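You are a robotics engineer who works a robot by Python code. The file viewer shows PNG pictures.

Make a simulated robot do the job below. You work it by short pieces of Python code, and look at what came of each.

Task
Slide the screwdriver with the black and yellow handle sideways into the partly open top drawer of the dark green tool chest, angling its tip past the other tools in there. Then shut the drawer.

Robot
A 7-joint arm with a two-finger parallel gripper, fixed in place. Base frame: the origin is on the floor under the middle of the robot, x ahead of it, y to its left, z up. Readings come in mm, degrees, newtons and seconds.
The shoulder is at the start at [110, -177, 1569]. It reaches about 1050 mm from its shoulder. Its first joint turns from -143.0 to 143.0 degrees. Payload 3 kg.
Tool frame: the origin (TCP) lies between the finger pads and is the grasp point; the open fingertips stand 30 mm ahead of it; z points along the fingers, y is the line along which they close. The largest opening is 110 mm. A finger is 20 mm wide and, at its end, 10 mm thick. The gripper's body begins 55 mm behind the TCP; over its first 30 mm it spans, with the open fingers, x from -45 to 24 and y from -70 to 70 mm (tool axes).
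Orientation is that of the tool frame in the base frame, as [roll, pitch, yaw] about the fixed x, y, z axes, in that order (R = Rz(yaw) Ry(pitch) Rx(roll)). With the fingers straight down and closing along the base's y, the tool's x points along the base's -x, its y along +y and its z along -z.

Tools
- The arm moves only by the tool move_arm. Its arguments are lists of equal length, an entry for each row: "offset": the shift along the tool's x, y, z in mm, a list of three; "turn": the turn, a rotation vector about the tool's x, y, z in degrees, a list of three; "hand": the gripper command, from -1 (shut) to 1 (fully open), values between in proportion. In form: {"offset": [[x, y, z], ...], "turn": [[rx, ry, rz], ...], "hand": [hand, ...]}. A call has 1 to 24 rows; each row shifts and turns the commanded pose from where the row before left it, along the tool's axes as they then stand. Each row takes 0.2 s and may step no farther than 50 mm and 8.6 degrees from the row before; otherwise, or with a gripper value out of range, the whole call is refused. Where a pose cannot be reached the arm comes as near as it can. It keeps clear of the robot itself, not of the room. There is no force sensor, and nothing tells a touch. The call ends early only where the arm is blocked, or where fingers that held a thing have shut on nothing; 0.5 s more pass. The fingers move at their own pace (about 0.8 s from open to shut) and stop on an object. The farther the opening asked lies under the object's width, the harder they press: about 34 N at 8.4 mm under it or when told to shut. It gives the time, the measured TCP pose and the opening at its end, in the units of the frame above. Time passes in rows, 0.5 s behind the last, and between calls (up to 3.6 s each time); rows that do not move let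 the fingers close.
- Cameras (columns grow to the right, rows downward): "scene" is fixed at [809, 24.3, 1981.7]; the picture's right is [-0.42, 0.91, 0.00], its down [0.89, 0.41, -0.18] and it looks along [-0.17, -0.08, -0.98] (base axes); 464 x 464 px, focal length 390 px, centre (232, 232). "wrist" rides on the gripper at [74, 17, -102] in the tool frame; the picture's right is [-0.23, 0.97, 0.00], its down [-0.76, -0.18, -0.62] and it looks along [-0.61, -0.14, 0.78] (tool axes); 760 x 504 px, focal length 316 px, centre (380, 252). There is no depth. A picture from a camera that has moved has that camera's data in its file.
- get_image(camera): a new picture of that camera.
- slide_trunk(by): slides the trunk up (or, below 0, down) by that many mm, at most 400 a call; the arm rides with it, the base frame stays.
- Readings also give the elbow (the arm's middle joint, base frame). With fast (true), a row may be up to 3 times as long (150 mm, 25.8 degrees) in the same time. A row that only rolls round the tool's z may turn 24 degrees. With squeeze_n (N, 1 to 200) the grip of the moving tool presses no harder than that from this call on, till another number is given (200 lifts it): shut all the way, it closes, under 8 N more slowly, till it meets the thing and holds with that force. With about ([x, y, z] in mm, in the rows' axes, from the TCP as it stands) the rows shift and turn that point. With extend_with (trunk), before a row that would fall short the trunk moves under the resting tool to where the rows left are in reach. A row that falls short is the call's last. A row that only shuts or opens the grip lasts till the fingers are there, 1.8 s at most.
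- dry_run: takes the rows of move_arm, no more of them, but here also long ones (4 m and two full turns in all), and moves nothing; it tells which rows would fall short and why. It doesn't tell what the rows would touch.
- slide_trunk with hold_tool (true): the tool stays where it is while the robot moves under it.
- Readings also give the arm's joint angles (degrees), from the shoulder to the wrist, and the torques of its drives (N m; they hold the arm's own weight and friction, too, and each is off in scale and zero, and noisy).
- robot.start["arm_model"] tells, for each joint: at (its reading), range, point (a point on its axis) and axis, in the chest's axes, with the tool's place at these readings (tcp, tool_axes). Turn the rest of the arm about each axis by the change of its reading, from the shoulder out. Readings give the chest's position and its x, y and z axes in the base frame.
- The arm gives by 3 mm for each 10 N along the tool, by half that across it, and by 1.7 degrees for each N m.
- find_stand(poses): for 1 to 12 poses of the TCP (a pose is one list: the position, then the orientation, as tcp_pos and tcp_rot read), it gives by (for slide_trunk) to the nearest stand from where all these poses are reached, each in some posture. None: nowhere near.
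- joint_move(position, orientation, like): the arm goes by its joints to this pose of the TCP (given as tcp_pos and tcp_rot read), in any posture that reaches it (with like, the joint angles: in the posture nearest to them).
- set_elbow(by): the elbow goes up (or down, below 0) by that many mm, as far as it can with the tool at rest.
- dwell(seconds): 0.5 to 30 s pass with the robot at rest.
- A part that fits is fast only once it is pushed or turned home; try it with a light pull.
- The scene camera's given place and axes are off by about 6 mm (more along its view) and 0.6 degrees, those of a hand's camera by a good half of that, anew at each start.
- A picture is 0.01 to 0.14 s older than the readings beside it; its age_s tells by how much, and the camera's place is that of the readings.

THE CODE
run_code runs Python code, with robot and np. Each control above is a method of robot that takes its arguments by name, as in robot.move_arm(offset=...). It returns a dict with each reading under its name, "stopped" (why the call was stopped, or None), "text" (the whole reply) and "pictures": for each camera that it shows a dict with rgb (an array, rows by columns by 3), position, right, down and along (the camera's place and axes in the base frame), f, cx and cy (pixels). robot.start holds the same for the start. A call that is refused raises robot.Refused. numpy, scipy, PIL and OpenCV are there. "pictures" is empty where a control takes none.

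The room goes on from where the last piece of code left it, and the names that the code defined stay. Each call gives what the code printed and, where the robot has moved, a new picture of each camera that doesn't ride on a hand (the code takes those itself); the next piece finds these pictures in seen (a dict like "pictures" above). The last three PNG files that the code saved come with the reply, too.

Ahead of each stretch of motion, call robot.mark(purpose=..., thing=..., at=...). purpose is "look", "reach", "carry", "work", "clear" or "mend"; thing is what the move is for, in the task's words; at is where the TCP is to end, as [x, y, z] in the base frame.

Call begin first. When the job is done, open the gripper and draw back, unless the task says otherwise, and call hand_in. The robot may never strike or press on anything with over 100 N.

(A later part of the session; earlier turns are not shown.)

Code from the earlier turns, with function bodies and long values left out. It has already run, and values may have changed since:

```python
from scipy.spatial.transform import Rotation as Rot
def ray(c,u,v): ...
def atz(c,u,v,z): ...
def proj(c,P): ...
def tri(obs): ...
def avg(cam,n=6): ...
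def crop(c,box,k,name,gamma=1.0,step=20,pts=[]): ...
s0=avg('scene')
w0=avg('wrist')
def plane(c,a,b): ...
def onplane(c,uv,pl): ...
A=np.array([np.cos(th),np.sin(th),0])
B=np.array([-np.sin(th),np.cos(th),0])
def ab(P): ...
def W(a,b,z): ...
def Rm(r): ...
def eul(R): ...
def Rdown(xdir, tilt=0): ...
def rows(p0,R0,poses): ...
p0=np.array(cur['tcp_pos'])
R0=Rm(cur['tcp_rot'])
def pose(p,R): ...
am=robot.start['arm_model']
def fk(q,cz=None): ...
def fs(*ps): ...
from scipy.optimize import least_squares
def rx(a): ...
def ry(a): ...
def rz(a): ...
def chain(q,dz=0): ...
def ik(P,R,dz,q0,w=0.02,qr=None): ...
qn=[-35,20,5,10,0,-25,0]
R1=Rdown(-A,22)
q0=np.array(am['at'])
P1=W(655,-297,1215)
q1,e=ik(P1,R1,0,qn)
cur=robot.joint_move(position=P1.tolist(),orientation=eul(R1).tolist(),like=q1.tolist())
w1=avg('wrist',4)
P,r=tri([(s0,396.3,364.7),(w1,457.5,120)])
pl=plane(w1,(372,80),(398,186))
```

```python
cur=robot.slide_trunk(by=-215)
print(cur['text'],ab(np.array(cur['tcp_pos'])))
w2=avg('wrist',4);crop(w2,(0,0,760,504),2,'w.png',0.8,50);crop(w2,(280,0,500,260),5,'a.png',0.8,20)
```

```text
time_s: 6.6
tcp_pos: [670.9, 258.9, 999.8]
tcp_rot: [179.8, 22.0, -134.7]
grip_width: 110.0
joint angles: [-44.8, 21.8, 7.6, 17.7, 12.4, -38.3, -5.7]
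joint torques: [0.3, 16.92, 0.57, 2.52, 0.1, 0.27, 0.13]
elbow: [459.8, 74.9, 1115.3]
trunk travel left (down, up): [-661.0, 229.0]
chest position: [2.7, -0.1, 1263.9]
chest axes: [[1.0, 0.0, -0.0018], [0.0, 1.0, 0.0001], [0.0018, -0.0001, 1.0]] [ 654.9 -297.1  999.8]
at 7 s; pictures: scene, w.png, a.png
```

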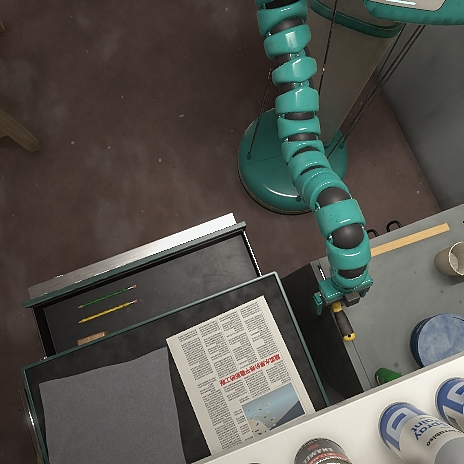

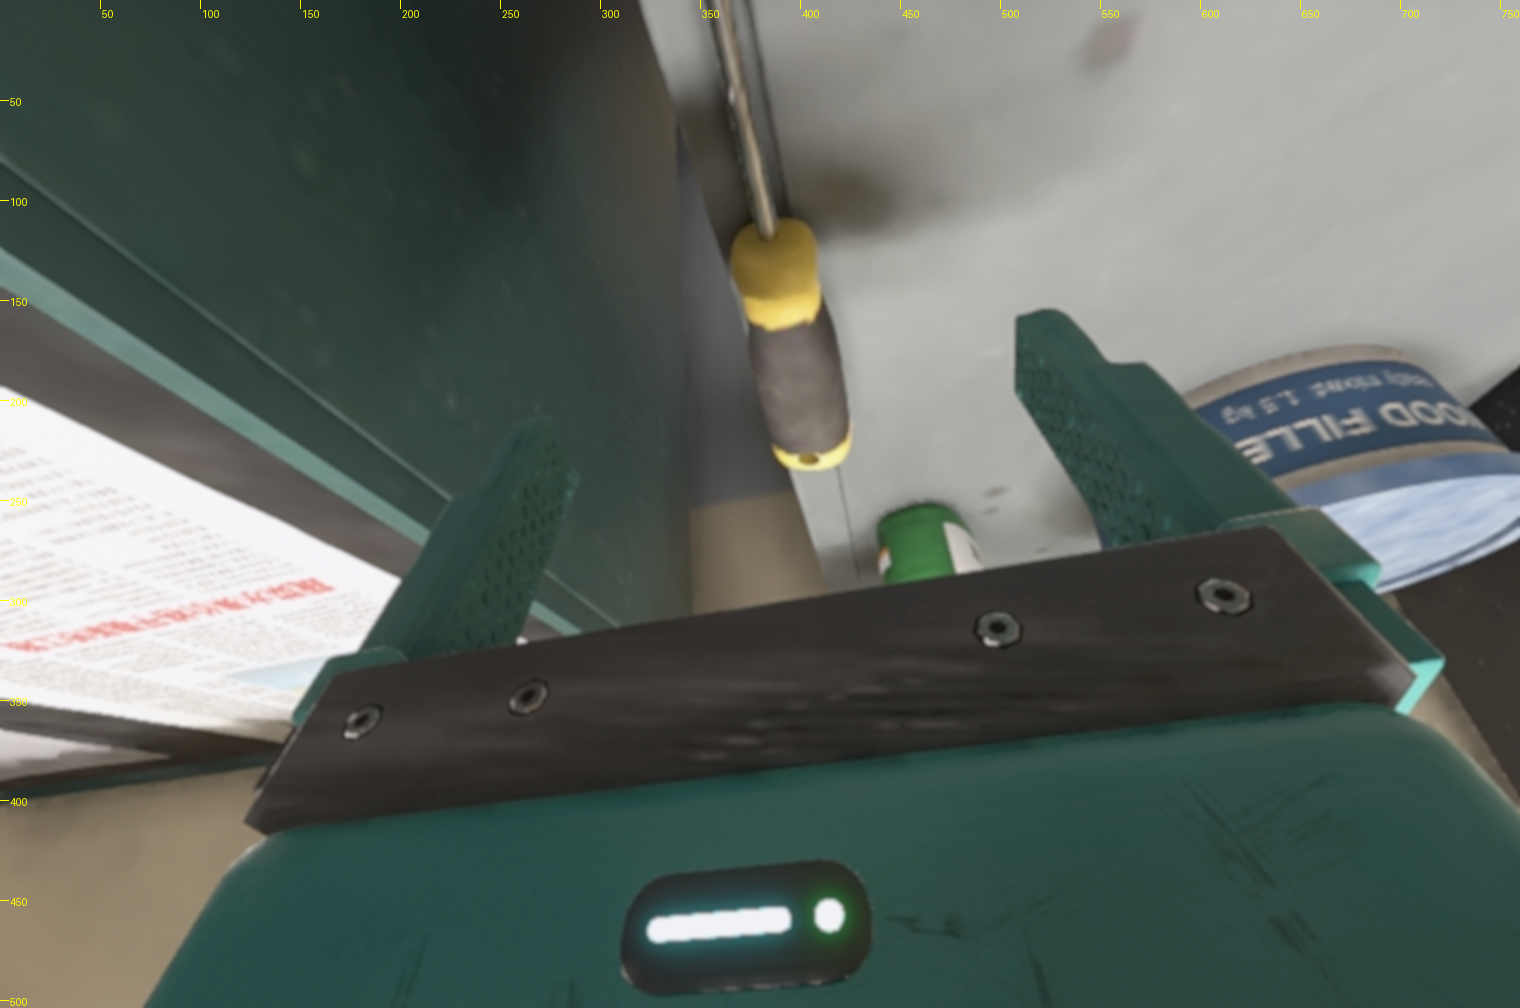

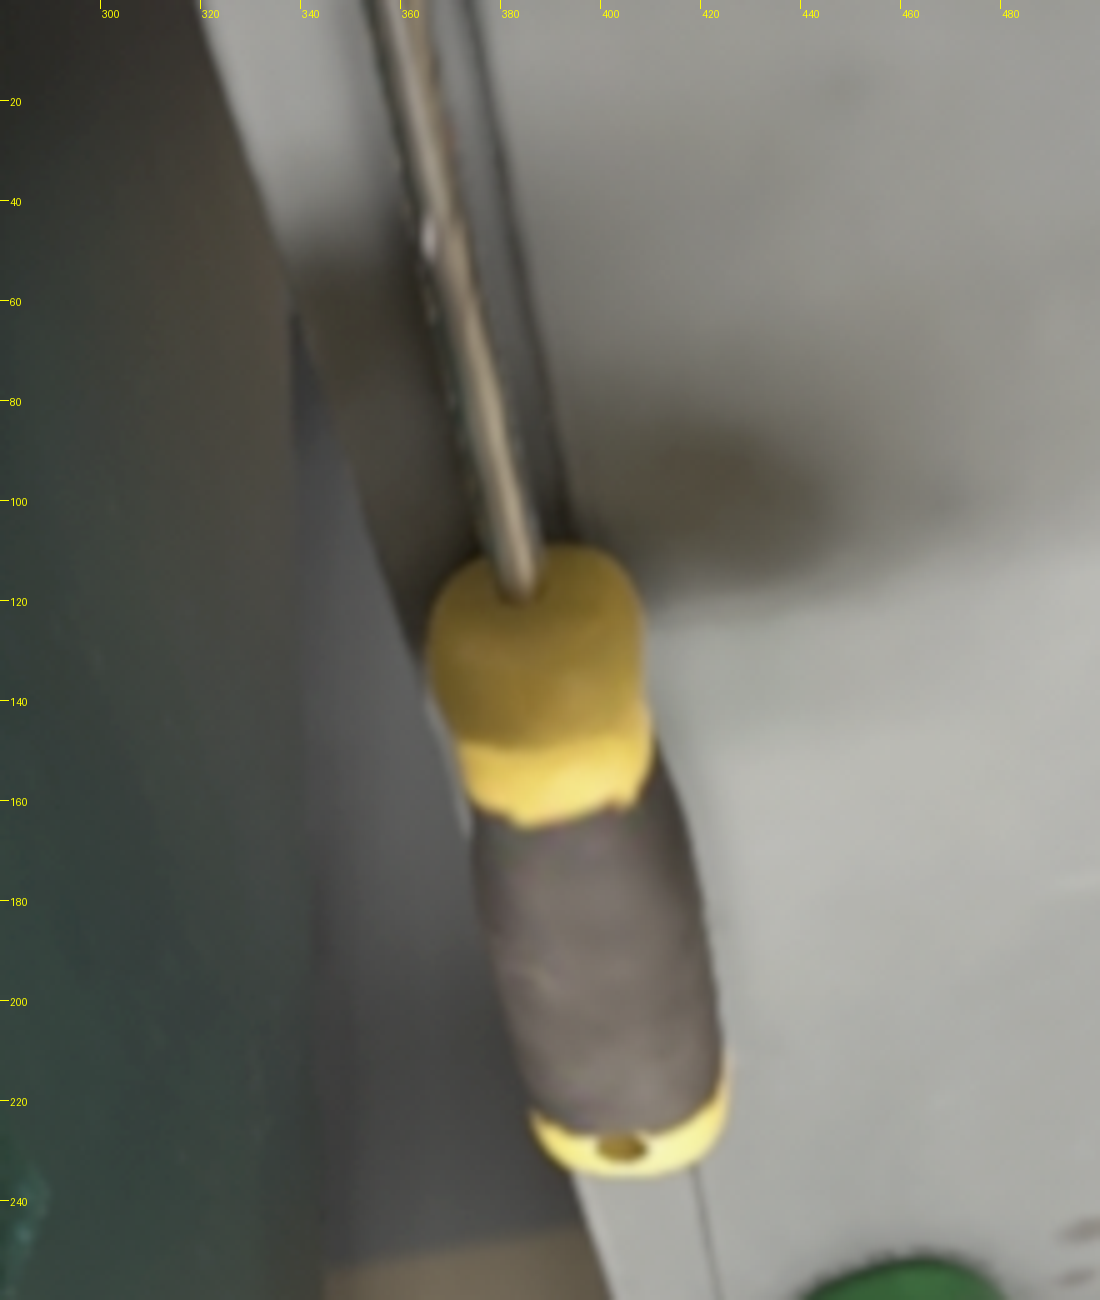

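```python
for n,o in [('hole',[(s0,349.3,335.8),(w1,380.8,72.3),(w2,404.3,229.3)]),('spot',[(s0,396.3,364.7),(w1,457.5,120),(w2,497,246)]),('red',[(s0,278.5,354),(w1,209,107.5),(w2,158,288.5)])]:
    P,r=tri(o);print(n,ab(P),r);P,r=tri(o[1:]);print('  w only',ab(P),r)
P,r=tri([(s0,360.8,282.5),(w2,555,21)]);print('spot2',ab(P),r)
P,r=tri([(s0,335.3,302),(w2,383,117)]);print('neck',ab(P),r)
pc=np.array(cur['tcp_pos']);Rc=Rm(cur['tcp_rot'])
for x in (10,-10,7,-7):
    for y in (-55,55): print(x,y,proj(w2,pc+Rc@[x,y,30]))
for z in (885,890,895):
    print(z,[ab(atz(w2,u,v,z)) for u,v in [(360,0),(383,117),(365,135),(409,128),(377,195),(421,187),(386,222),(426,215)]])
```

```text
hole [ 768.7 -296.2  918.9] [array([ 0.9, -0.9]), array([-1.6,  4. ]), array([-1. , -3.4])]
  w only [ 758.2 -294.   929.3] [array([-0.9,  0.2]), array([ 1.4, -0.2])]
spot [ 887.1 -201.1  888.4] [array([ 1. , -1.1]), array([-1.4,  2.7]), array([-1.2, -2.1])]
  w only [ 875.6 -202.   897.3] [array([-0.8,  0.4]), array([ 1.1, -0.3])]
red [ 739.1 -492.   949.3] [array([ 0.1, -1.3]), array([-1. ,  4.8]), array([ 2.5, -4. ])]
  w only [ 728.5 -481.1  959. ] [array([-0.3, -0.1]), array([0.5, 0.1])]
spot2 [ 653.8 -198.8  888. ] [array([ 1.4, -1.1]), array([-10.3,   4. ])]
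neck [ 678.5 -292.9  896. ] [array([ 0.1, -0. ]), array([-0.6, -0.2])]
10 -55 [266.9 206.2]
10 55 [502.7 155.8]
-10 -55 [284.1 239. ]
-10 55 [502.3 196.2]
7 -55 [269.7 211.5]
7 55 [502.7 162.3]
-7 -55 [281.7 234.4]
-7 55 [502.4 190.5]
885 [array([ 620.2, -290.7,  885. ]), array([ 687.1, -293.3,  885. ]), array([ 697.8, -308.5,  885. ]), array([ 700.8, -277.6,  885. ]), array([ 763.1, -314.7,  885. ]), array([ 764.8, -275.7,  885. ]), array([ 806.1, -315.2,  885. ]), array([ 807.7, -275.1,  885. ])]
890 [array([ 618.2, -290.4,  890. ]), array([ 683.3, -293. ,  890. ]), array([ 693.7, -307.8,  890. ]), array([ 696.6, -277.7,  890. ]), array([ 757.2, -313.8,  890. ]), array([ 758.9, -275.9,  890. ]), array([ 799. , -314.3,  890. ]), array([ 800.5, -275.3,  890. ])]
895 [array([ 616.3, -290.2,  895. ]), array([ 679.5, -292.6,  895. ]), array([ 689.6, -307. ,  895. ]), array([ 692.4, -277.8,  895. ]), array([ 751.4, -312.9,  895. ]), array([ 753., -276.,  895.]), array([ 791.9, -313.3,  895. ]), array([ 793.4, -275.5,  895. ])]
at 7 s; pictures: none, as the robot has not moved
```

```python
s2=avg('scene')
crop(s2,(290,260,420,400),9,'a.png',0.7,10)
crop(s0,(40,70,130,170),12,'b.png',0.7,10)
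crop(w1,(150,0,500,260),4,'c.png',1.0,20)
```

```text
at 7 s; pictures: a.png, b.png, c.png
```

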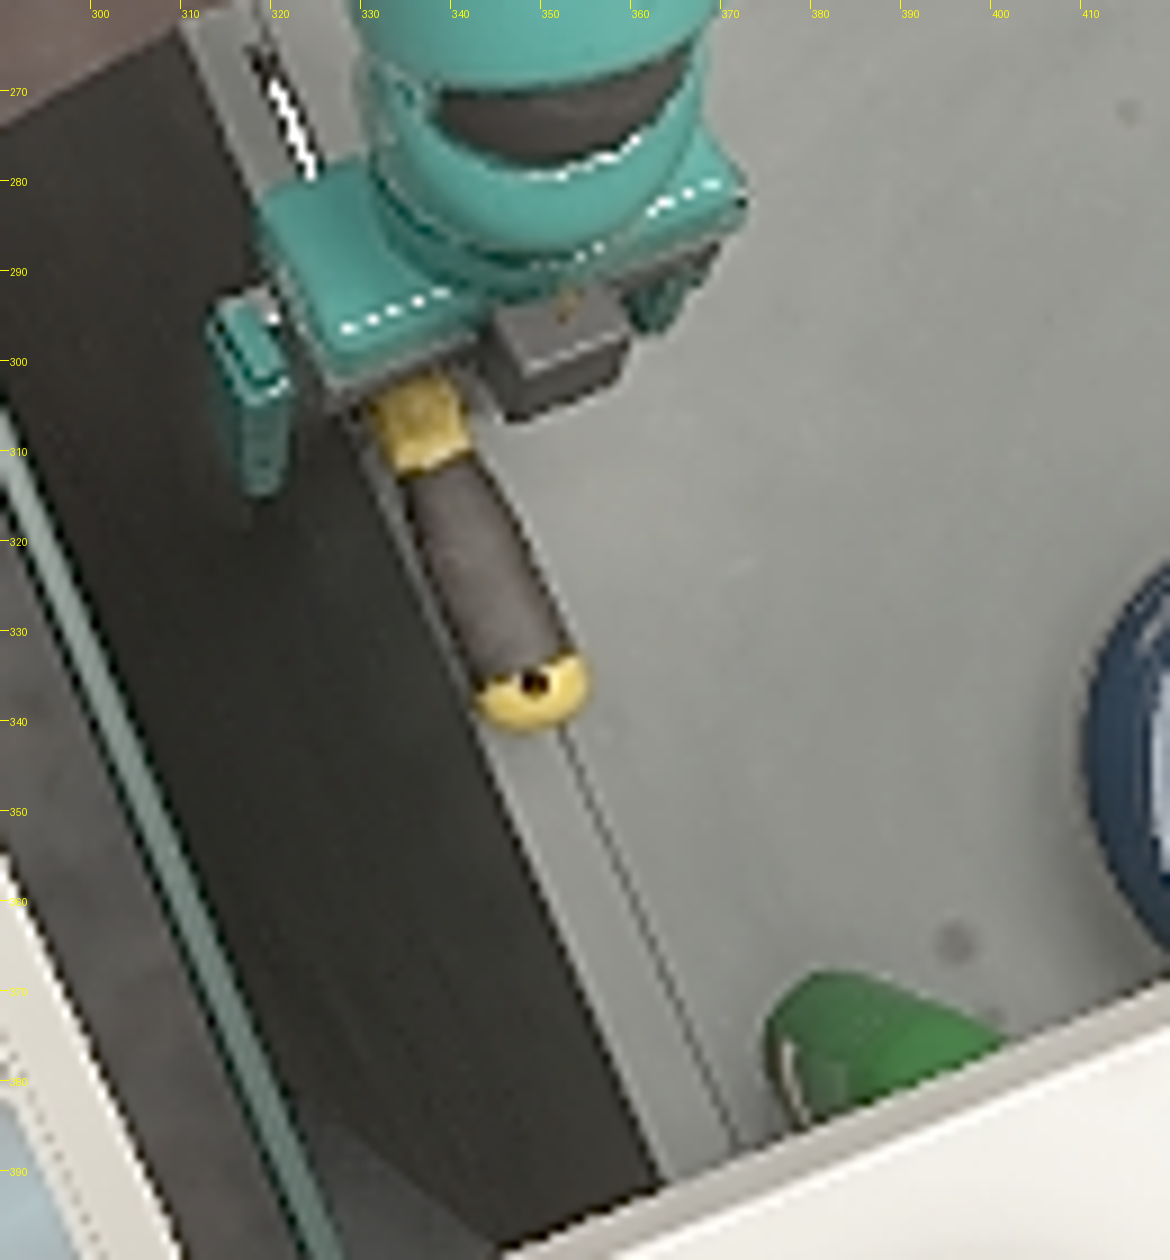

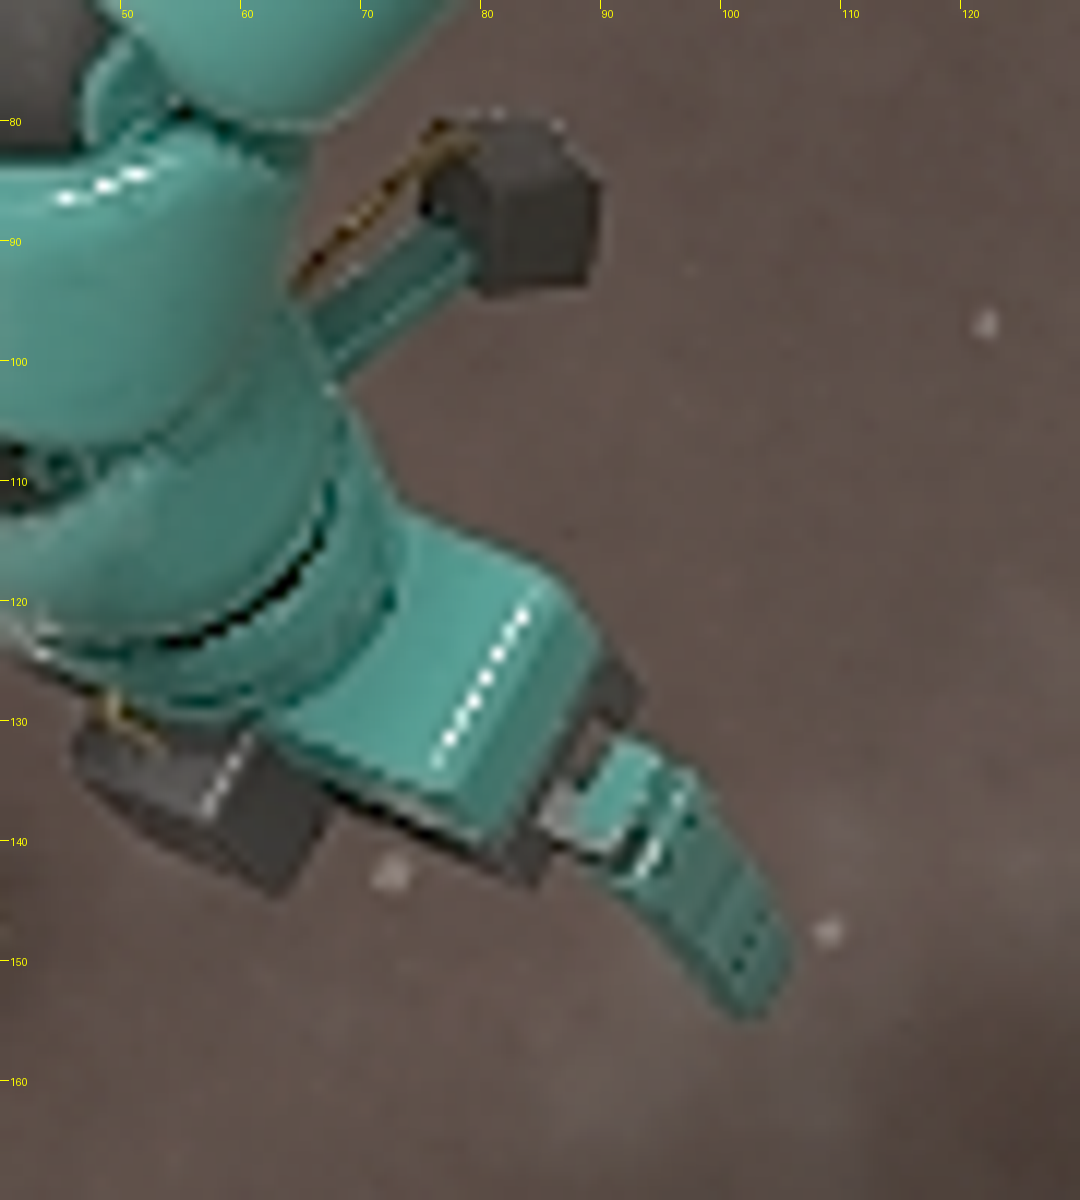

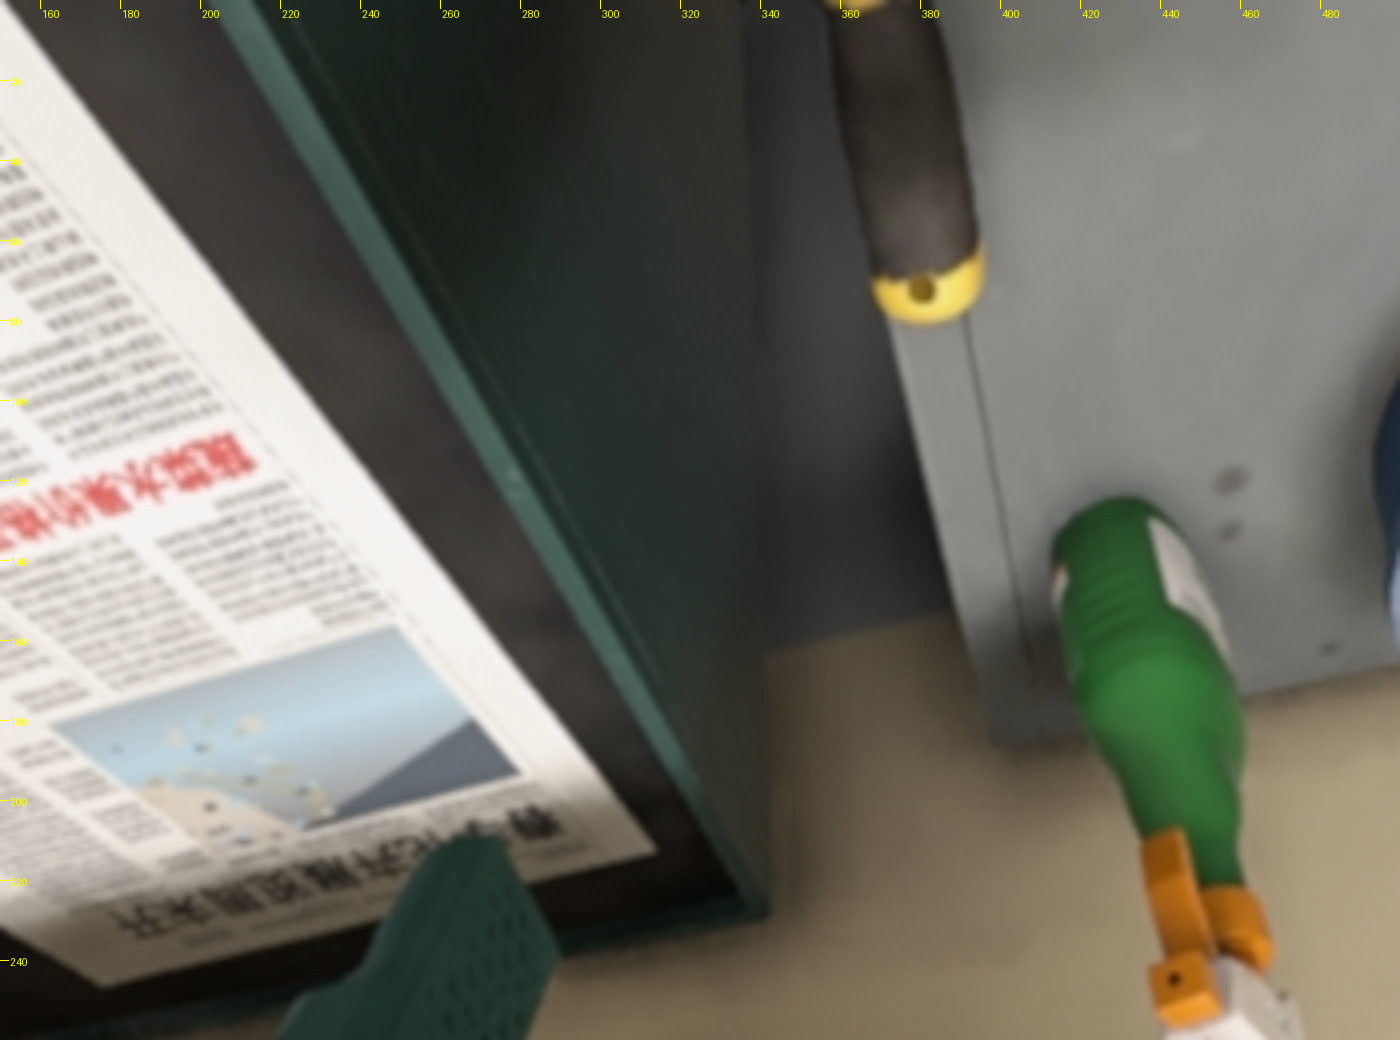

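```python
crop(s0,(195,335,335,464),9,'a.png',1.0,10)
crop(w2,(0,190,320,400),4,'b.png',1.0,20)
crop(w2,(440,0,640,300),4,'c.png',1.0,20)
```

```text
at 7 s; pictures: a.png, b.png, c.png
```

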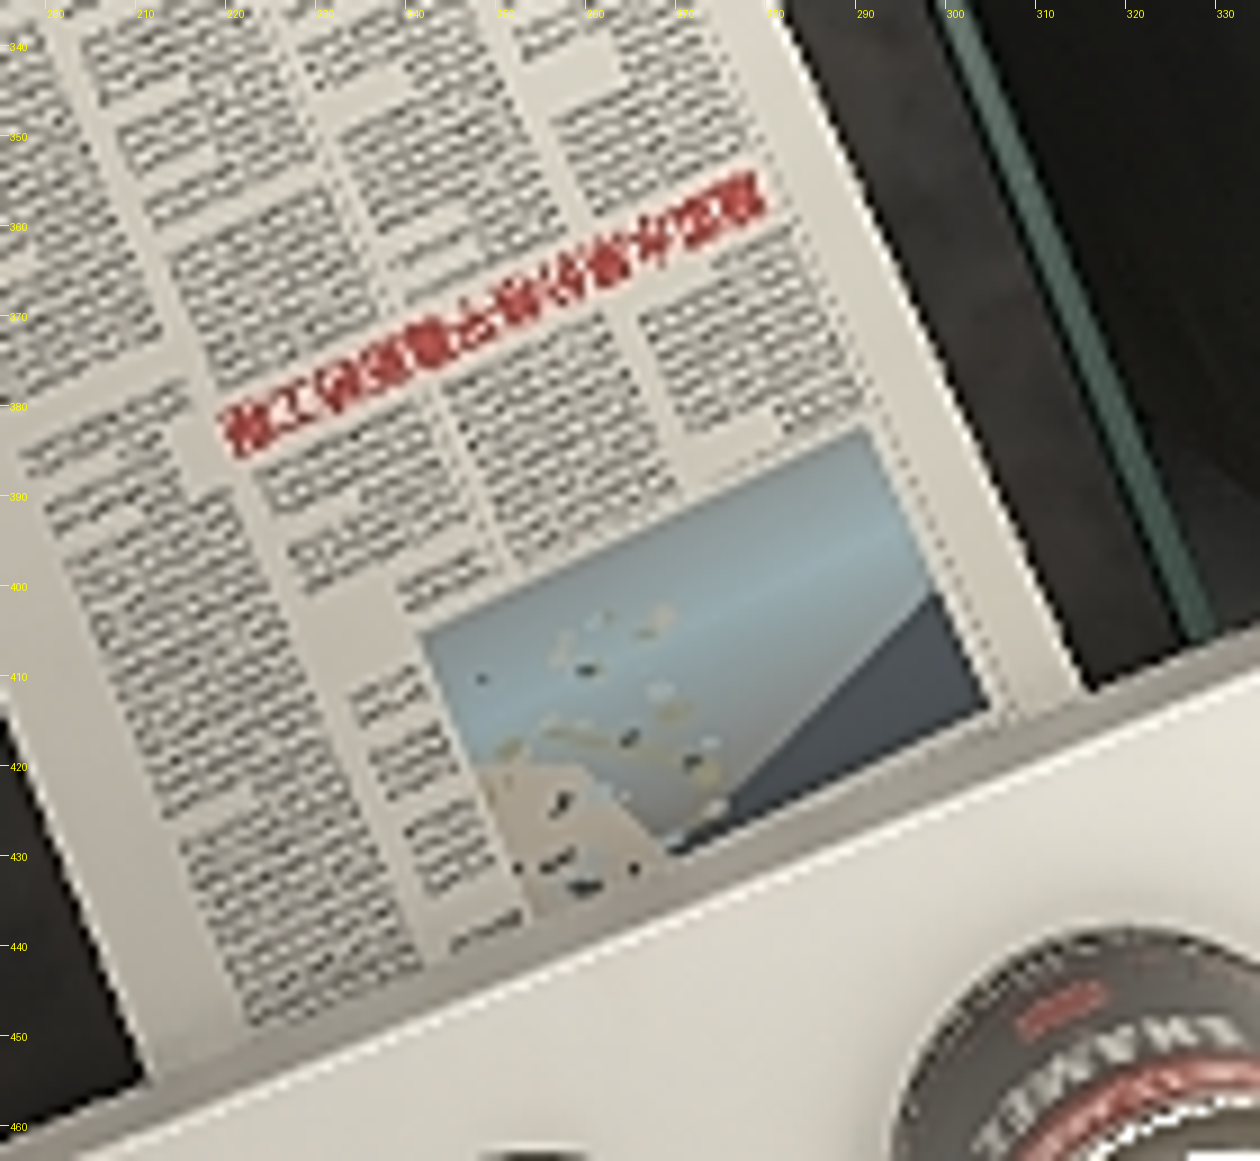

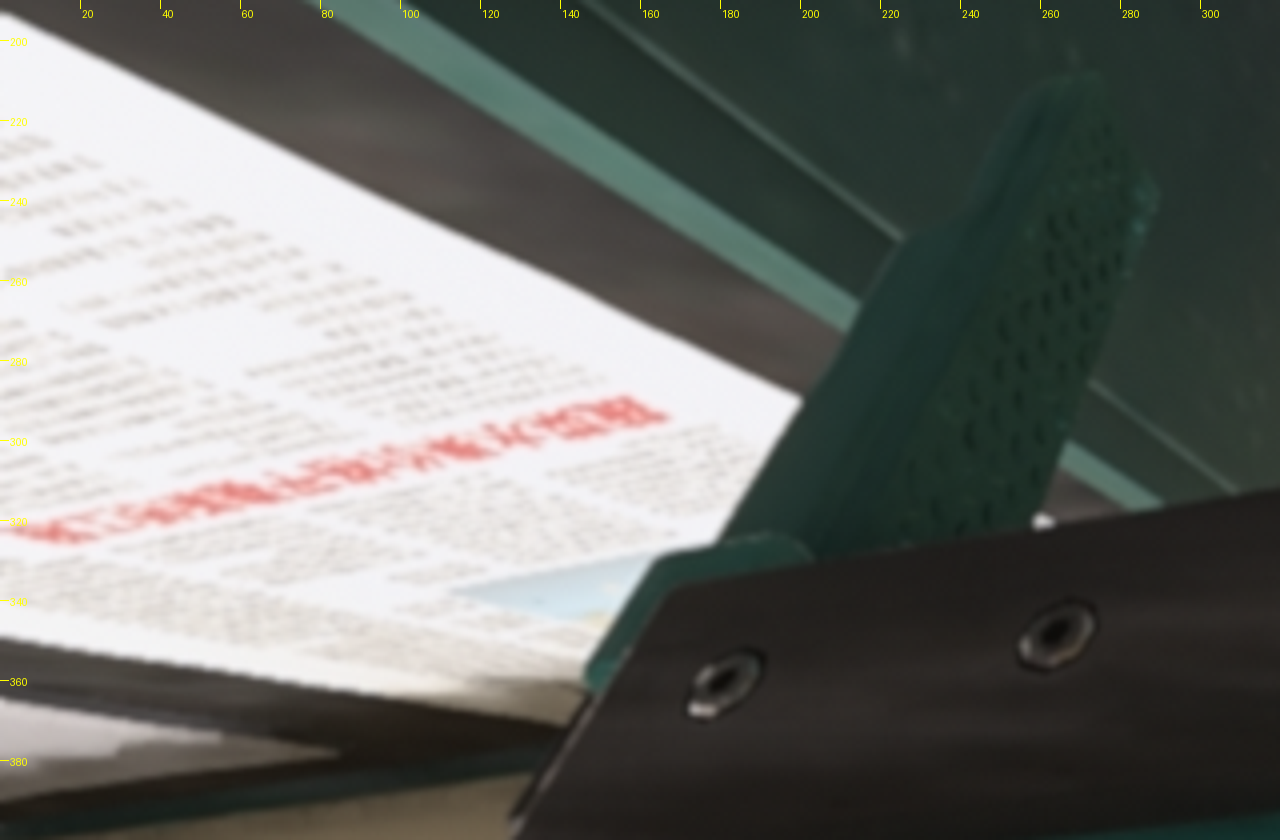

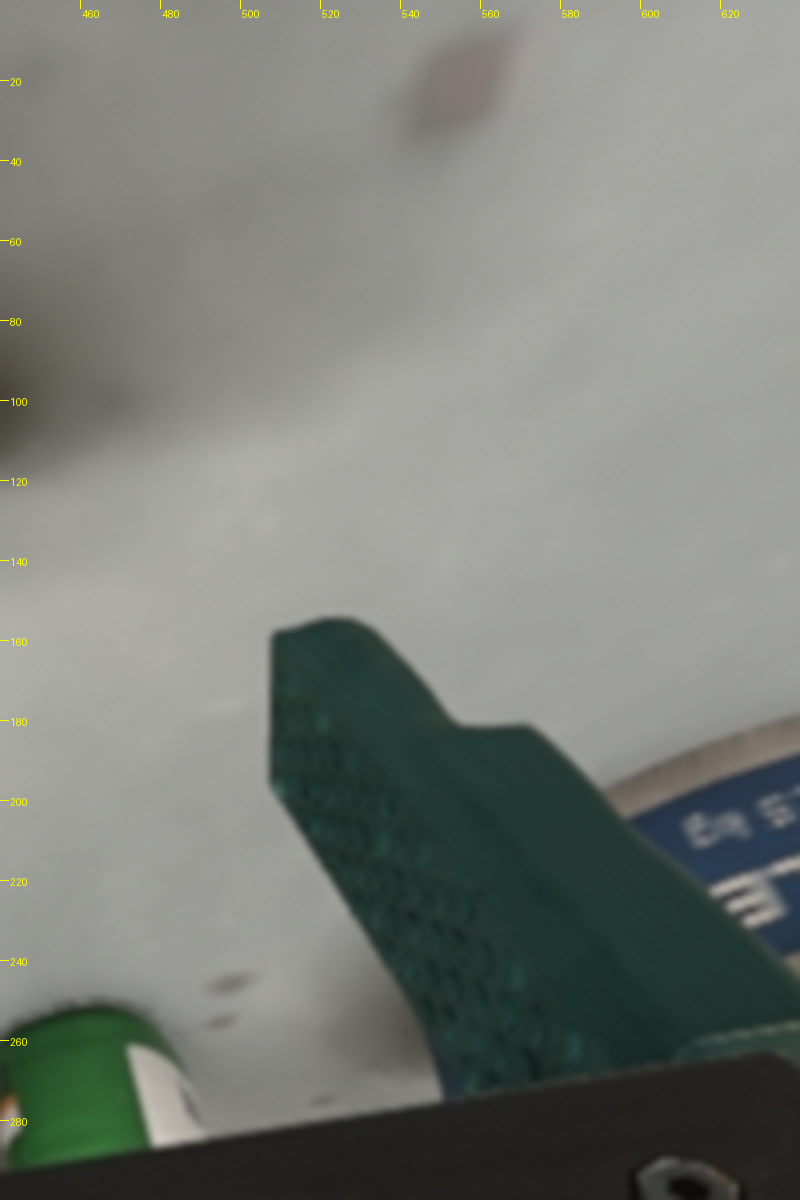

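```python
def corr(c,x):
    M=np.stack([c['right'],c['down'],c['along']],1);d=dict(c)
    d['position']=c['position']+M@x[:3];M2=M@Rot.from_rotvec(np.radians(x[3:6])).as_matrix()
    d['right'],d['down'],d['along']=M2.T;return d
pc2,Rc2=pc.copy(),Rc.copy()
cams=dict(s=s0,w0=w0,w1=w1,w2=w2)
PT={'hole':[('s',349.3,335.8),('w1',380.5,72.2),('w2',404.3,229.3)],
'spot':[('s',396.2,364.8),('w1',457.5,119.8),('w2',497.5,245.7)],
'spotb':[('w1',457.3,132.7),('w2',495.3,255.3)],
'spotc':[('w1',482.3,162),('w2',520.7,275)],
'spot2':[('s',360.8,282.5),('w2',555,21.5)],
'red':[('s',278.6,353.8),('w1',209.3,107.7),('w2',158,288.5)],
'red2':[('s',280.5,358.7),('w1',214.7,117),('w2',167.5,294.7)],
'ph1':[('s',290.9,382.3),('w1',248.7,156.3)],
'ph2':[('s',241.4,405.7),('w1',162,181),('w2',112,338)],
'ph3':[('s',305,413.4),('w1',280.7,193.3)],
'dot':[('s',257.4,424.2),('w1',202.6,201.6)],
'neck':[('s',335.3,302),('w2',383,117)]}
planes=[['spot','spotb','spotc','spot2'],['red','red2','ph1','ph2','ph3','dot']]
FX=[('w2',pc2+Rc2@[9,-55,30],274,208,1.5),('w2',pc2+Rc2@[-9,-55,30],289.8,238,1.5),('w2',pc2+Rc2@[9,55,30],508,158,1.5),('w2',pc2+Rc2@[-9,55,30],507.6,195.5,1.5),
('s',pc2+Rc2@[-9,-61,30],319,314.8,1),('s',pc2+Rc2@[-9,56,30],362.3,297.2,1),('s',p0+R0@[-9,62,30],102.8,155.2,1),('s',p0+R0@[9,62,30],106,149.3,1)]
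def BA(verbose=True):
    names=list(PT);X0=np.r_[np.zeros(12),np.concatenate([tri([(cams[c],u,v) for c,u,v in PT[n]])[0] for n in names])]
    def f(X):
        C={k:corr(c,X[:6] if k=='s' else X[6:12]) for k,c in cams.items()};P=dict(zip(names,X[12:].reshape(-1,3)))
        r=[X[:12]/np.array([5,5,10,.5,.5,.5,3,3,5,.3,.3,.3])]
        for n in names:
            for c,u,v in PT[n]: r.append((proj(C[c],P[n])-[u,v])/(0.4 if c=='s' else 0.8))
        for c,Q,u,v,sg in FX:r.append((proj(C[c],Q)-[u,v])/sg)
        for pl in planes:
            z=np.array([P[n][2] for n in pl]);r.append((z-z.mean())/0.7)
        return np.concatenate(r)
    r=least_squares(f,X0);X=r.x;sd=np.sqrt(np.diag(np.linalg.inv(r.jac.T@r.jac)))
    print('cost',2*r.cost,len(r.fun)-len(X),np.round(X[:12],2).tolist())
    C={k:corr(c,X[:6] if k=='s' else X[6:12]) for k,c in cams.items()}
    for i,n in enumerate(names):
        P=X[12+3*i:15+3*i];print(n,ab(P),sd[12+3*i:15+3*i],[(proj(C[c],P)-[u,v]).round(1).tolist() for c,u,v in PT[n]])
    print([(proj(C[c],Q)-[u,v]).round(1).tolist() for c,Q,u,v,sg in FX])
    return X[:6],X[6:12],C
xs,xw,C=BA()
```

```text
cost 29.180268492470177 48 [5.06, -2.91, 3.78, 0.55, -0.1, 0.47, -1.56, -0.96, -1.76, -0.39, -0.41, -0.17]
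hole [ 757.4 -298.3  929.8] [1.2 1.1 1.3] [[0.0, 0.1], [-0.2, -0.2], [0.1, 0.1]]
spot [ 874.6 -206.6  898.4] [1.3 1.5 1.3] [[-0.1, 0.0], [0.0, -0.1], [0.3, 0.2]]
spotb [ 897.9 -207.1  898.4] [1.7 2.1 1.4] [[0.0, -0.2], [0.0, 0.3]]
spotc [ 973.1 -166.   898.4] [2.  2.7 1.4] [[-0.3, -0.2], [0.2, 0.4]]
spot2 [ 645.8 -202.1  898.8] [0.7 1.1 1.5] [[0.3, 0.4], [-0.2, -0.4]]
red [ 728.4 -487.6  959.4] [1.2 0.8 1. ] [[0.5, -0.0], [-0.8, 0.4], [0.0, -0.2]]
red2 [ 739.9 -489.1  959.7] [1.2 0.8 1. ] [[-0.2, -0.2], [-0.5, 0.4], [0.6, -0.3]]
ph1 [ 801.7 -485.9  959.5] [1.4 1.1 1.2] [[0.1, -0.0], [-0.3, 0.1]]
ph2 [ 808.4 -619.6  959.7] [1.6 1.2 1.1] [[0.3, 0.1], [0.7, 0.7], [-1.1, -0.9]]
ph3 [ 880.  -482.1  959.4] [1.5 1.3 1.2] [[-0.0, -0.1], [0.0, 0.3]]
dot [ 860.9 -599.4  959.5] [1.6 1.3 1.3] [[0.0, -0.0], [-0.0, 0.1]]
neck [ 665.7 -294.2  911.9] [1.1 1.1 1.9] [[-0.7, -0.0], [0.6, 0.1]]
[[0.9, 0.1], [-0.0, -1.0], [-0.1, 1.2], [-0.4, -0.5], [0.2, -0.6], [-0.6, 0.0], [-0.3, -0.6], [-0.2, -0.9]]
at 7 s; pictures: none, as the robot has not moved
```

```python
S=C['s']
print([ab(atz(C['w2'],u,v,z)) for u,v,z in [(360,0,911),(383,117,912.5),(365,135,913),(409,128,913),(374.5,168,914),(416,165,914),(377,195,914.5),(421,187,914.5),(386,222,915),(426,215,915)]])
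for n,uv,z in [('tip',(318.3,265),910),('neck',(335.3,302),912),('butt',(350.5,340.7),915),('corner',(310,262.5),898.5)]:print(n,ab(atz(S,*uv,z)))
pl=plane(C['w0'],(650,251),(760,175))
print('front outer top',ab(onplane(S,(22,303.5),pl)),ab(onplane(S,(244.3,221),pl)))
pl=plane(C['w0'],(661,253),(760,189))
print('front inner top',ab(onplane(S,(23,307.5),pl)),ab(onplane(S,(246,225.5),pl)))
pl=plane(C['w0'],(631,235),(760,139))
print('handle outer top',ab(onplane(S,(28,288.3),pl)),ab(onplane(S,(232.5,213),pl)))
pl=plane(C['w0'],(710,352),(760,328))
print('chest top',ab(onplane(S,(21,368),pl)),ab(onplane(S,(275.5,271),pl)))
pl=plane(C['w2'],(101,190),(215,266))
print('chest rim side',ab(onplane(S,(276.5,271.5),pl)),ab(onplane(S,(330,404.5),pl)))
for n,uv,z in [('floorL',(241.5,235),880),('floorR',(43,308.5),880),('pg',(136,286),883),('py',(137,300.5),883)]:print(n,ab(atz(S,*uv,z)))
```

```text
[array([ 608.5, -292. ,  911. ]), array([ 665. , -294.4,  912.5]), array([ 673.8, -307.4,  913. ]), array([ 676.3, -281.1,  913. ]), array([ 700.9, -308.1,  914. ]), array([ 706.5, -280.7,  914. ]), array([ 727.9, -312.7,  914.5]), array([ 729.2, -279.8,  914.5]), array([ 763.7, -313.2,  915. ]), array([ 764.8, -279.5,  915. ])]
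tip [ 558.4 -294.5  910. ]
neck [ 666.3 -292.4  912. ]
butt [ 772.1 -296.9  915. ]
corner [ 543.4 -310.4  898.5]
front outer top [  368.8 -1070.6   930.2] [ 372.2 -439.4  921.1]
front inner top [  378.5 -1074.3   923.1] [ 386.8 -440.3  926.9]
handle outer top [  335.4 -1046.2   927.8] [ 338.4 -461.4  918.5]
chest top [  528.  -1093.5   972.3] [ 533.4 -416.3  955.9]
chest rim side [ 536.  -415.7  965.5] [ 880.7 -418.4  968.9]
floorL [ 399.3 -457.4  880. ]
floorR [  392.8 -1044.7   880. ]
pg [ 427.8 -784.5  883. ]
py [ 466.6 -794.6  883. ]
at 7 s; pictures: none, as the robot has not moved
```

```python
from scipy.interpolate import PchipInterpolator
from scipy.spatial.transform import RotationSpline,Slerp
def H(w): return w/55.-1
def path(wps,n,h0,ease=True,start=None):
    p,R=start if start else (np.array(cur['tcp_pos']),Rm(cur['tcp_rot']))
    Ps=np.array([p]+[w[0] for w in wps]);Rs=Rot.from_matrix([R]+[w[1] for w in wps]);Hs=[h0]+[w[2] for w in wps]
    d=np.linalg.norm(np.diff(Ps,axis=0),axis=1);da=np.degrees((Rs[:-1].inv()*Rs[1:]).magnitude())
    s=np.r_[0,np.cumsum(np.hypot(d,5*da))];s/=s[-1]
    t=np.arange(1,n+1)/n
    if ease:t=0.5*t+0.5*(3*t*t-2*t**3)
    t=np.clip(t,0,1)
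    f=PchipInterpolator(s,np.array([ab(x) for x in Ps]));sl=Slerp(s,Rs)
    poses=[(W(*f(x)),sl(x).as_matrix(),np.interp(x,s,Hs)) for x in t]
    return rows(p,R,poses),poses
def show():
    print(cur['text']);print('ab',ab(np.array(cur['tcp_pos'])),cur['stopped'])
ax_dir=A*np.cos(np.radians(1.4))-B*np.sin(np.radians(1.4))
Rg=Rdown(-ax_dir,22);Pg=W(714,-295.7,934)
rw,poses=path([(W(696,-295.7,972),Rg,H(64)),(Pg,Rg,H(60))],6,1)
print(robot.dry_run(**rw)['text'])
robot.mark(purpose='reach',thing='screwdriver with the black and yellow handle',at=Pg.tolist())
cur=robot.move_arm(**rw);show()
w3=corr(avg('wrist',3),xw);crop(w3,(0,0,760,504),2,'w.png',0.8,50,pts=[proj(w3,W(722,-296,914.5)),proj(w3,W(757.4,-298.3,929.8))])
```

```text
every row is in reach
time_s: 8.4
tcp_pos: [712.2, 301.7, 934.9]
tcp_rot: [-180.0, 21.8, -136.0]
grip_width: 59.5
joint angles: [-46.4, 26.0, 6.2, 7.3, 5.9, -28.6, -8.5]
joint torques: [0.31, 19.34, 0.26, 3.67, 0.12, 0.28, 0.14]
elbow: [472.5, 113.7, 1134.0]
joints allow a turn about the tool's z of: [180.0, -170.0]
trunk travel left (down, up): [-656.0, 234.0]
chest position: [2.9, 0.2, 1263.9]
chest axes: [[1.0, 0.0, -0.002], [0.0, 1.0, -0.0002], [0.002, 0.0002, 1.0]]
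ab [ 714.4 -296.5  934.9] None
at 8 s; pictures: scene, w.png
```

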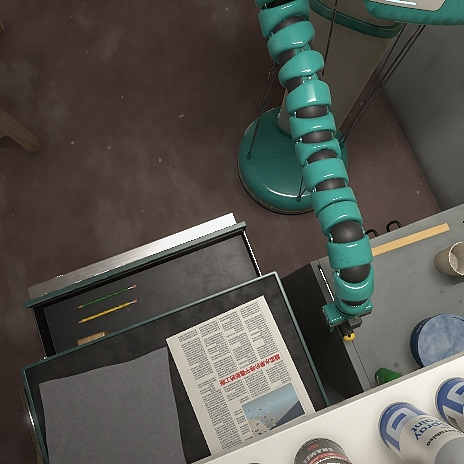

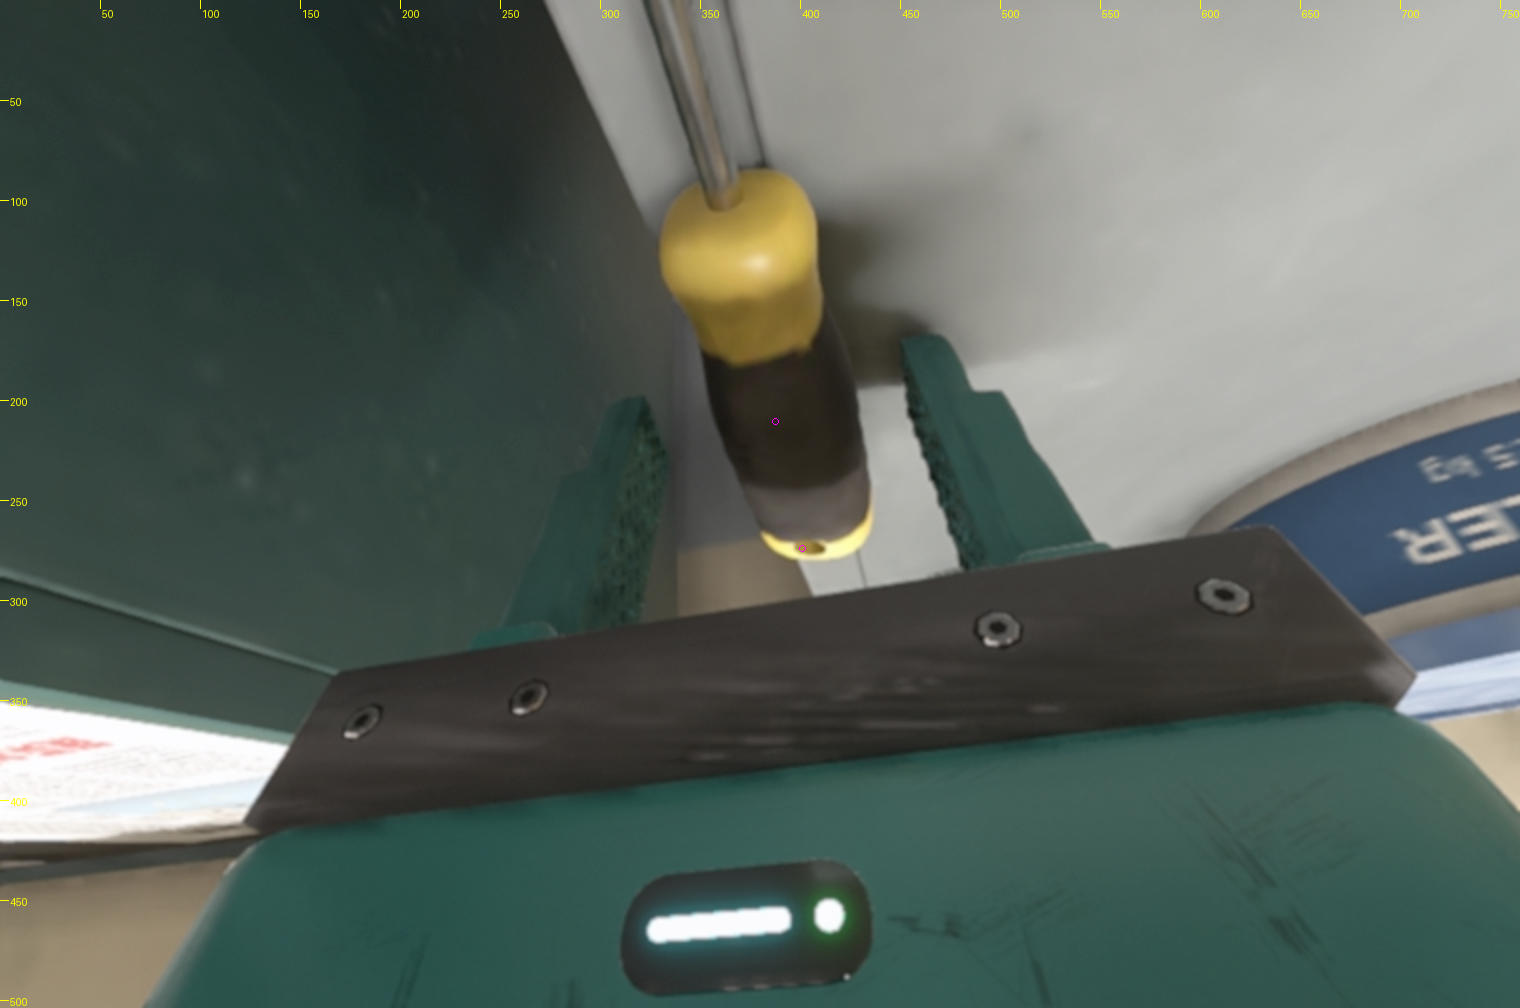

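```python
cur=robot.move_arm(offset=[[0,0,0]],turn=[[0,0,0]],hand=[-1]);show()
Pgr=np.array(cur['tcp_pos']);Rgr=Rm(cur['tcp_rot'])
w4=corr(avg('wrist',3),xw);crop(w4,(0,0,760,504),2,'w.png',0.8,50,pts=[proj(w4,W(722,-296,914.5)),proj(w4,W(757.4,-298.3,929.8))])
def Ry_(yaw,tilt,lean=0):
    # yaw 0: tip to -A, 90: tip to -B ; lean>0: fingers point toward +A
    y=np.radians(yaw);return Rot.from_rotvec(-B*np.radians(lean)).as_matrix()@Rdown(-A*np.cos(y)-B*np.sin(y),tilt)
def sim(poses,dz):
    q=np.array(cur['joint angles'])
    for P,R,h in poses:
        q,e=ik(P,R,dz,q);pts=np.array([ab(x) for x in chain(q,dz)[2]]);m=pts[:-2][pts[:-2,0]>280]
        print(ab(P),'tip',ab(P+R@tipT),'butt',ab(P+R@buttT),q,round(e,1),m[:,2].min().round() if len(m) else '')
tipT=Rgr.T@(W(558,-292,910)-Pgr);buttT=Rgr.T@(W(772,-297,915)-Pgr);print(tipT,buttT)
wps=[(W(700,-298,985),Rg,-1),(W(620,-350,1025),Ry_(30,24,5),-1),(W(510,-450,1025),Ry_(75,25,12),-1),(W(460,-530,995),Ry_(90,27,12),-1)]
rw,poses=path(wps,18,-1)
sim(poses,-220);print(robot.dry_run(**rw)['text'])
```

```text
time_s: 9.1
tcp_pos: [712.0, 301.9, 934.6]
tcp_rot: [-180.0, 21.9, -136.0]
grip_width: 32.8
joint angles: [-46.5, 25.8, 6.2, 7.5, 6.0, -28.6, -8.4]
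joint torques: [-0.08, 19.91, 0.02, 3.17, 0.05, 0.27, 0.18]
elbow: [469.4, 114.5, 1129.9]
joints allow a turn about the tool's z of: [180.0, -170.0]
trunk travel left (down, up): [-656.0, 234.0]
chest position: [3.0, 0.3, 1263.9]
chest axes: [[1.0, 0.0, -0.002], [0.0, 1.0, -0.0002], [0.002, 0.0002, 1.0]]
ab [ 714.4 -296.2  934.6] None
[154.3   0.1 -35.5] [-46.2   0.7  39.7]
[ 709.2 -296.6  958.5] tip [ 552.8 -292.5  933.8] butt [ 766.8 -297.3  938.9] [-47.5  25.9   7.2   8.5   6.8 -30.1  -8.7] 0.0 1121.0
[ 701.8 -297.7  982.1] tip [ 545.5 -293.7  957.2] butt [ 759.5 -298.4  962.6] [-49.   25.6   8.6  10.1   8.1 -32.   -8.8] 0.0 1119.0
[ 691.5 -300.5  994.1] tip [ 535.7 -307.6  966.9] butt [ 749.4 -297.1  975.5] [-49.6  24.7  10.2  12.1  12.2 -33.7 -12.5] 0.0 1118.0
[ 678.  -307.4 1005.2] tip [ 524.2 -329.9  974.6] butt [ 735.6 -298.4  987.8] [-48.8  23.7  11.7  14.1  18.  -35.2 -17.4] 0.0 1108.0
[ 661.6 -318.3 1014.6] tip [ 512.  -357.3  980.6] butt [ 718.3 -303.1  998.6] [-46.7  22.7  12.8  16.   24.6 -36.6 -22.4] 0.0 1098.0
[ 643.4 -331.9 1021.5] tip [ 500.2 -388.1  983.9] butt [ 698.4 -310.3 1006.8] [-43.5  21.9  13.6  17.4  31.6 -37.7 -27.6] 0.0 1090.0
[ 624.8 -346.4 1024.8] tip [ 490.5 -419.5  983.8] butt [ 677.1 -318.3 1011.5] [-39.8  21.3  14.   18.5  38.5 -38.6 -33.3] 0.0 1083.0
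[ 606.8 -360.  1025. ] tip [ 483.6 -449.9  982.2] butt [ 655.5 -325.8 1012.3] [-38.2  20.8  15.8  18.9  45.5 -39.  -40.1] 0.0 1114.0
[ 588.7 -374.1 1025. ] tip [ 478.9 -479.5  981.4] butt [ 633.  -334.1 1012.7] [-40.9  20.6  20.8  18.2  54.5 -39.  -48.5] 0.0 1118.0
[ 570.8 -388.8 1025. ] tip [ 476.1 -508.   981.1] butt [ 609.9 -343.8 1012.8] [-45.5  20.6  26.5  16.8  62.  -39.  -59.2] 0.0 1126.0
[ 553.2 -404.4 1025. ] tip [ 475.1 -535.1  981.4] butt [ 586.6 -355.  1012.8] [-58.   21.6  35.2  12.7  63.9 -39.  -77. ] 0.0 1147.0
[ 536.2 -421.  1025. ] tip [ 475.4 -560.8  982.2] butt [ 563.6 -368.1 1012.6] [-55.8  20.8  36.   12.9  68.9 -39.  -84.4] 12.1 1179.0
[ 520.  -438.4 1025. ] tip [ 476.5 -584.9  983.4] butt [ 541.3 -382.9 1012.2] [-51.6  19.6  36.   13.7  74.7 -39.  -89.7] 24.5 1170.0
[ 504.8 -456.6 1024.5] tip [ 476.4 -607.1  984.1] butt [ 520.8 -399.4 1011.3] [-48.   18.8  36.   14.4  78.7 -39.  -94.8] 36.5 1173.0
[ 490.9 -476.7 1018.8] tip [ 473.7 -629.   979.3] butt [ 502.7 -418.5 1005.3] [ -45.6   18.3   36.    14.4   80.1  -39.  -100.4] 46.8 1163.0
[ 478.7 -496.8 1010.2] tip [ 471.3 -650.2  971.4] butt [ 486.7 -438.1  996.4] [ -44.3   18.2   36.    13.9   79.3  -39.  -107. ] 55.3 1152.0
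[ 468.3 -515.1 1001.7] tip [ 469.4 -668.7  963.6] butt [ 473.1 -456.   987.7] [ -44.5   18.5   36.    12.9   75.9  -39.  -114.6] 62.3 1140.0
[ 460. -530.  995.] tip [ 467.9 -683.6  957.4] butt [ 462.3 -470.9  980.8] [ -45.7   32.7   30.5    1.5   18.   -39.  -146.6] 0.0 1165.0
every row is in reach
at 9 s; pictures: scene, w.png
```

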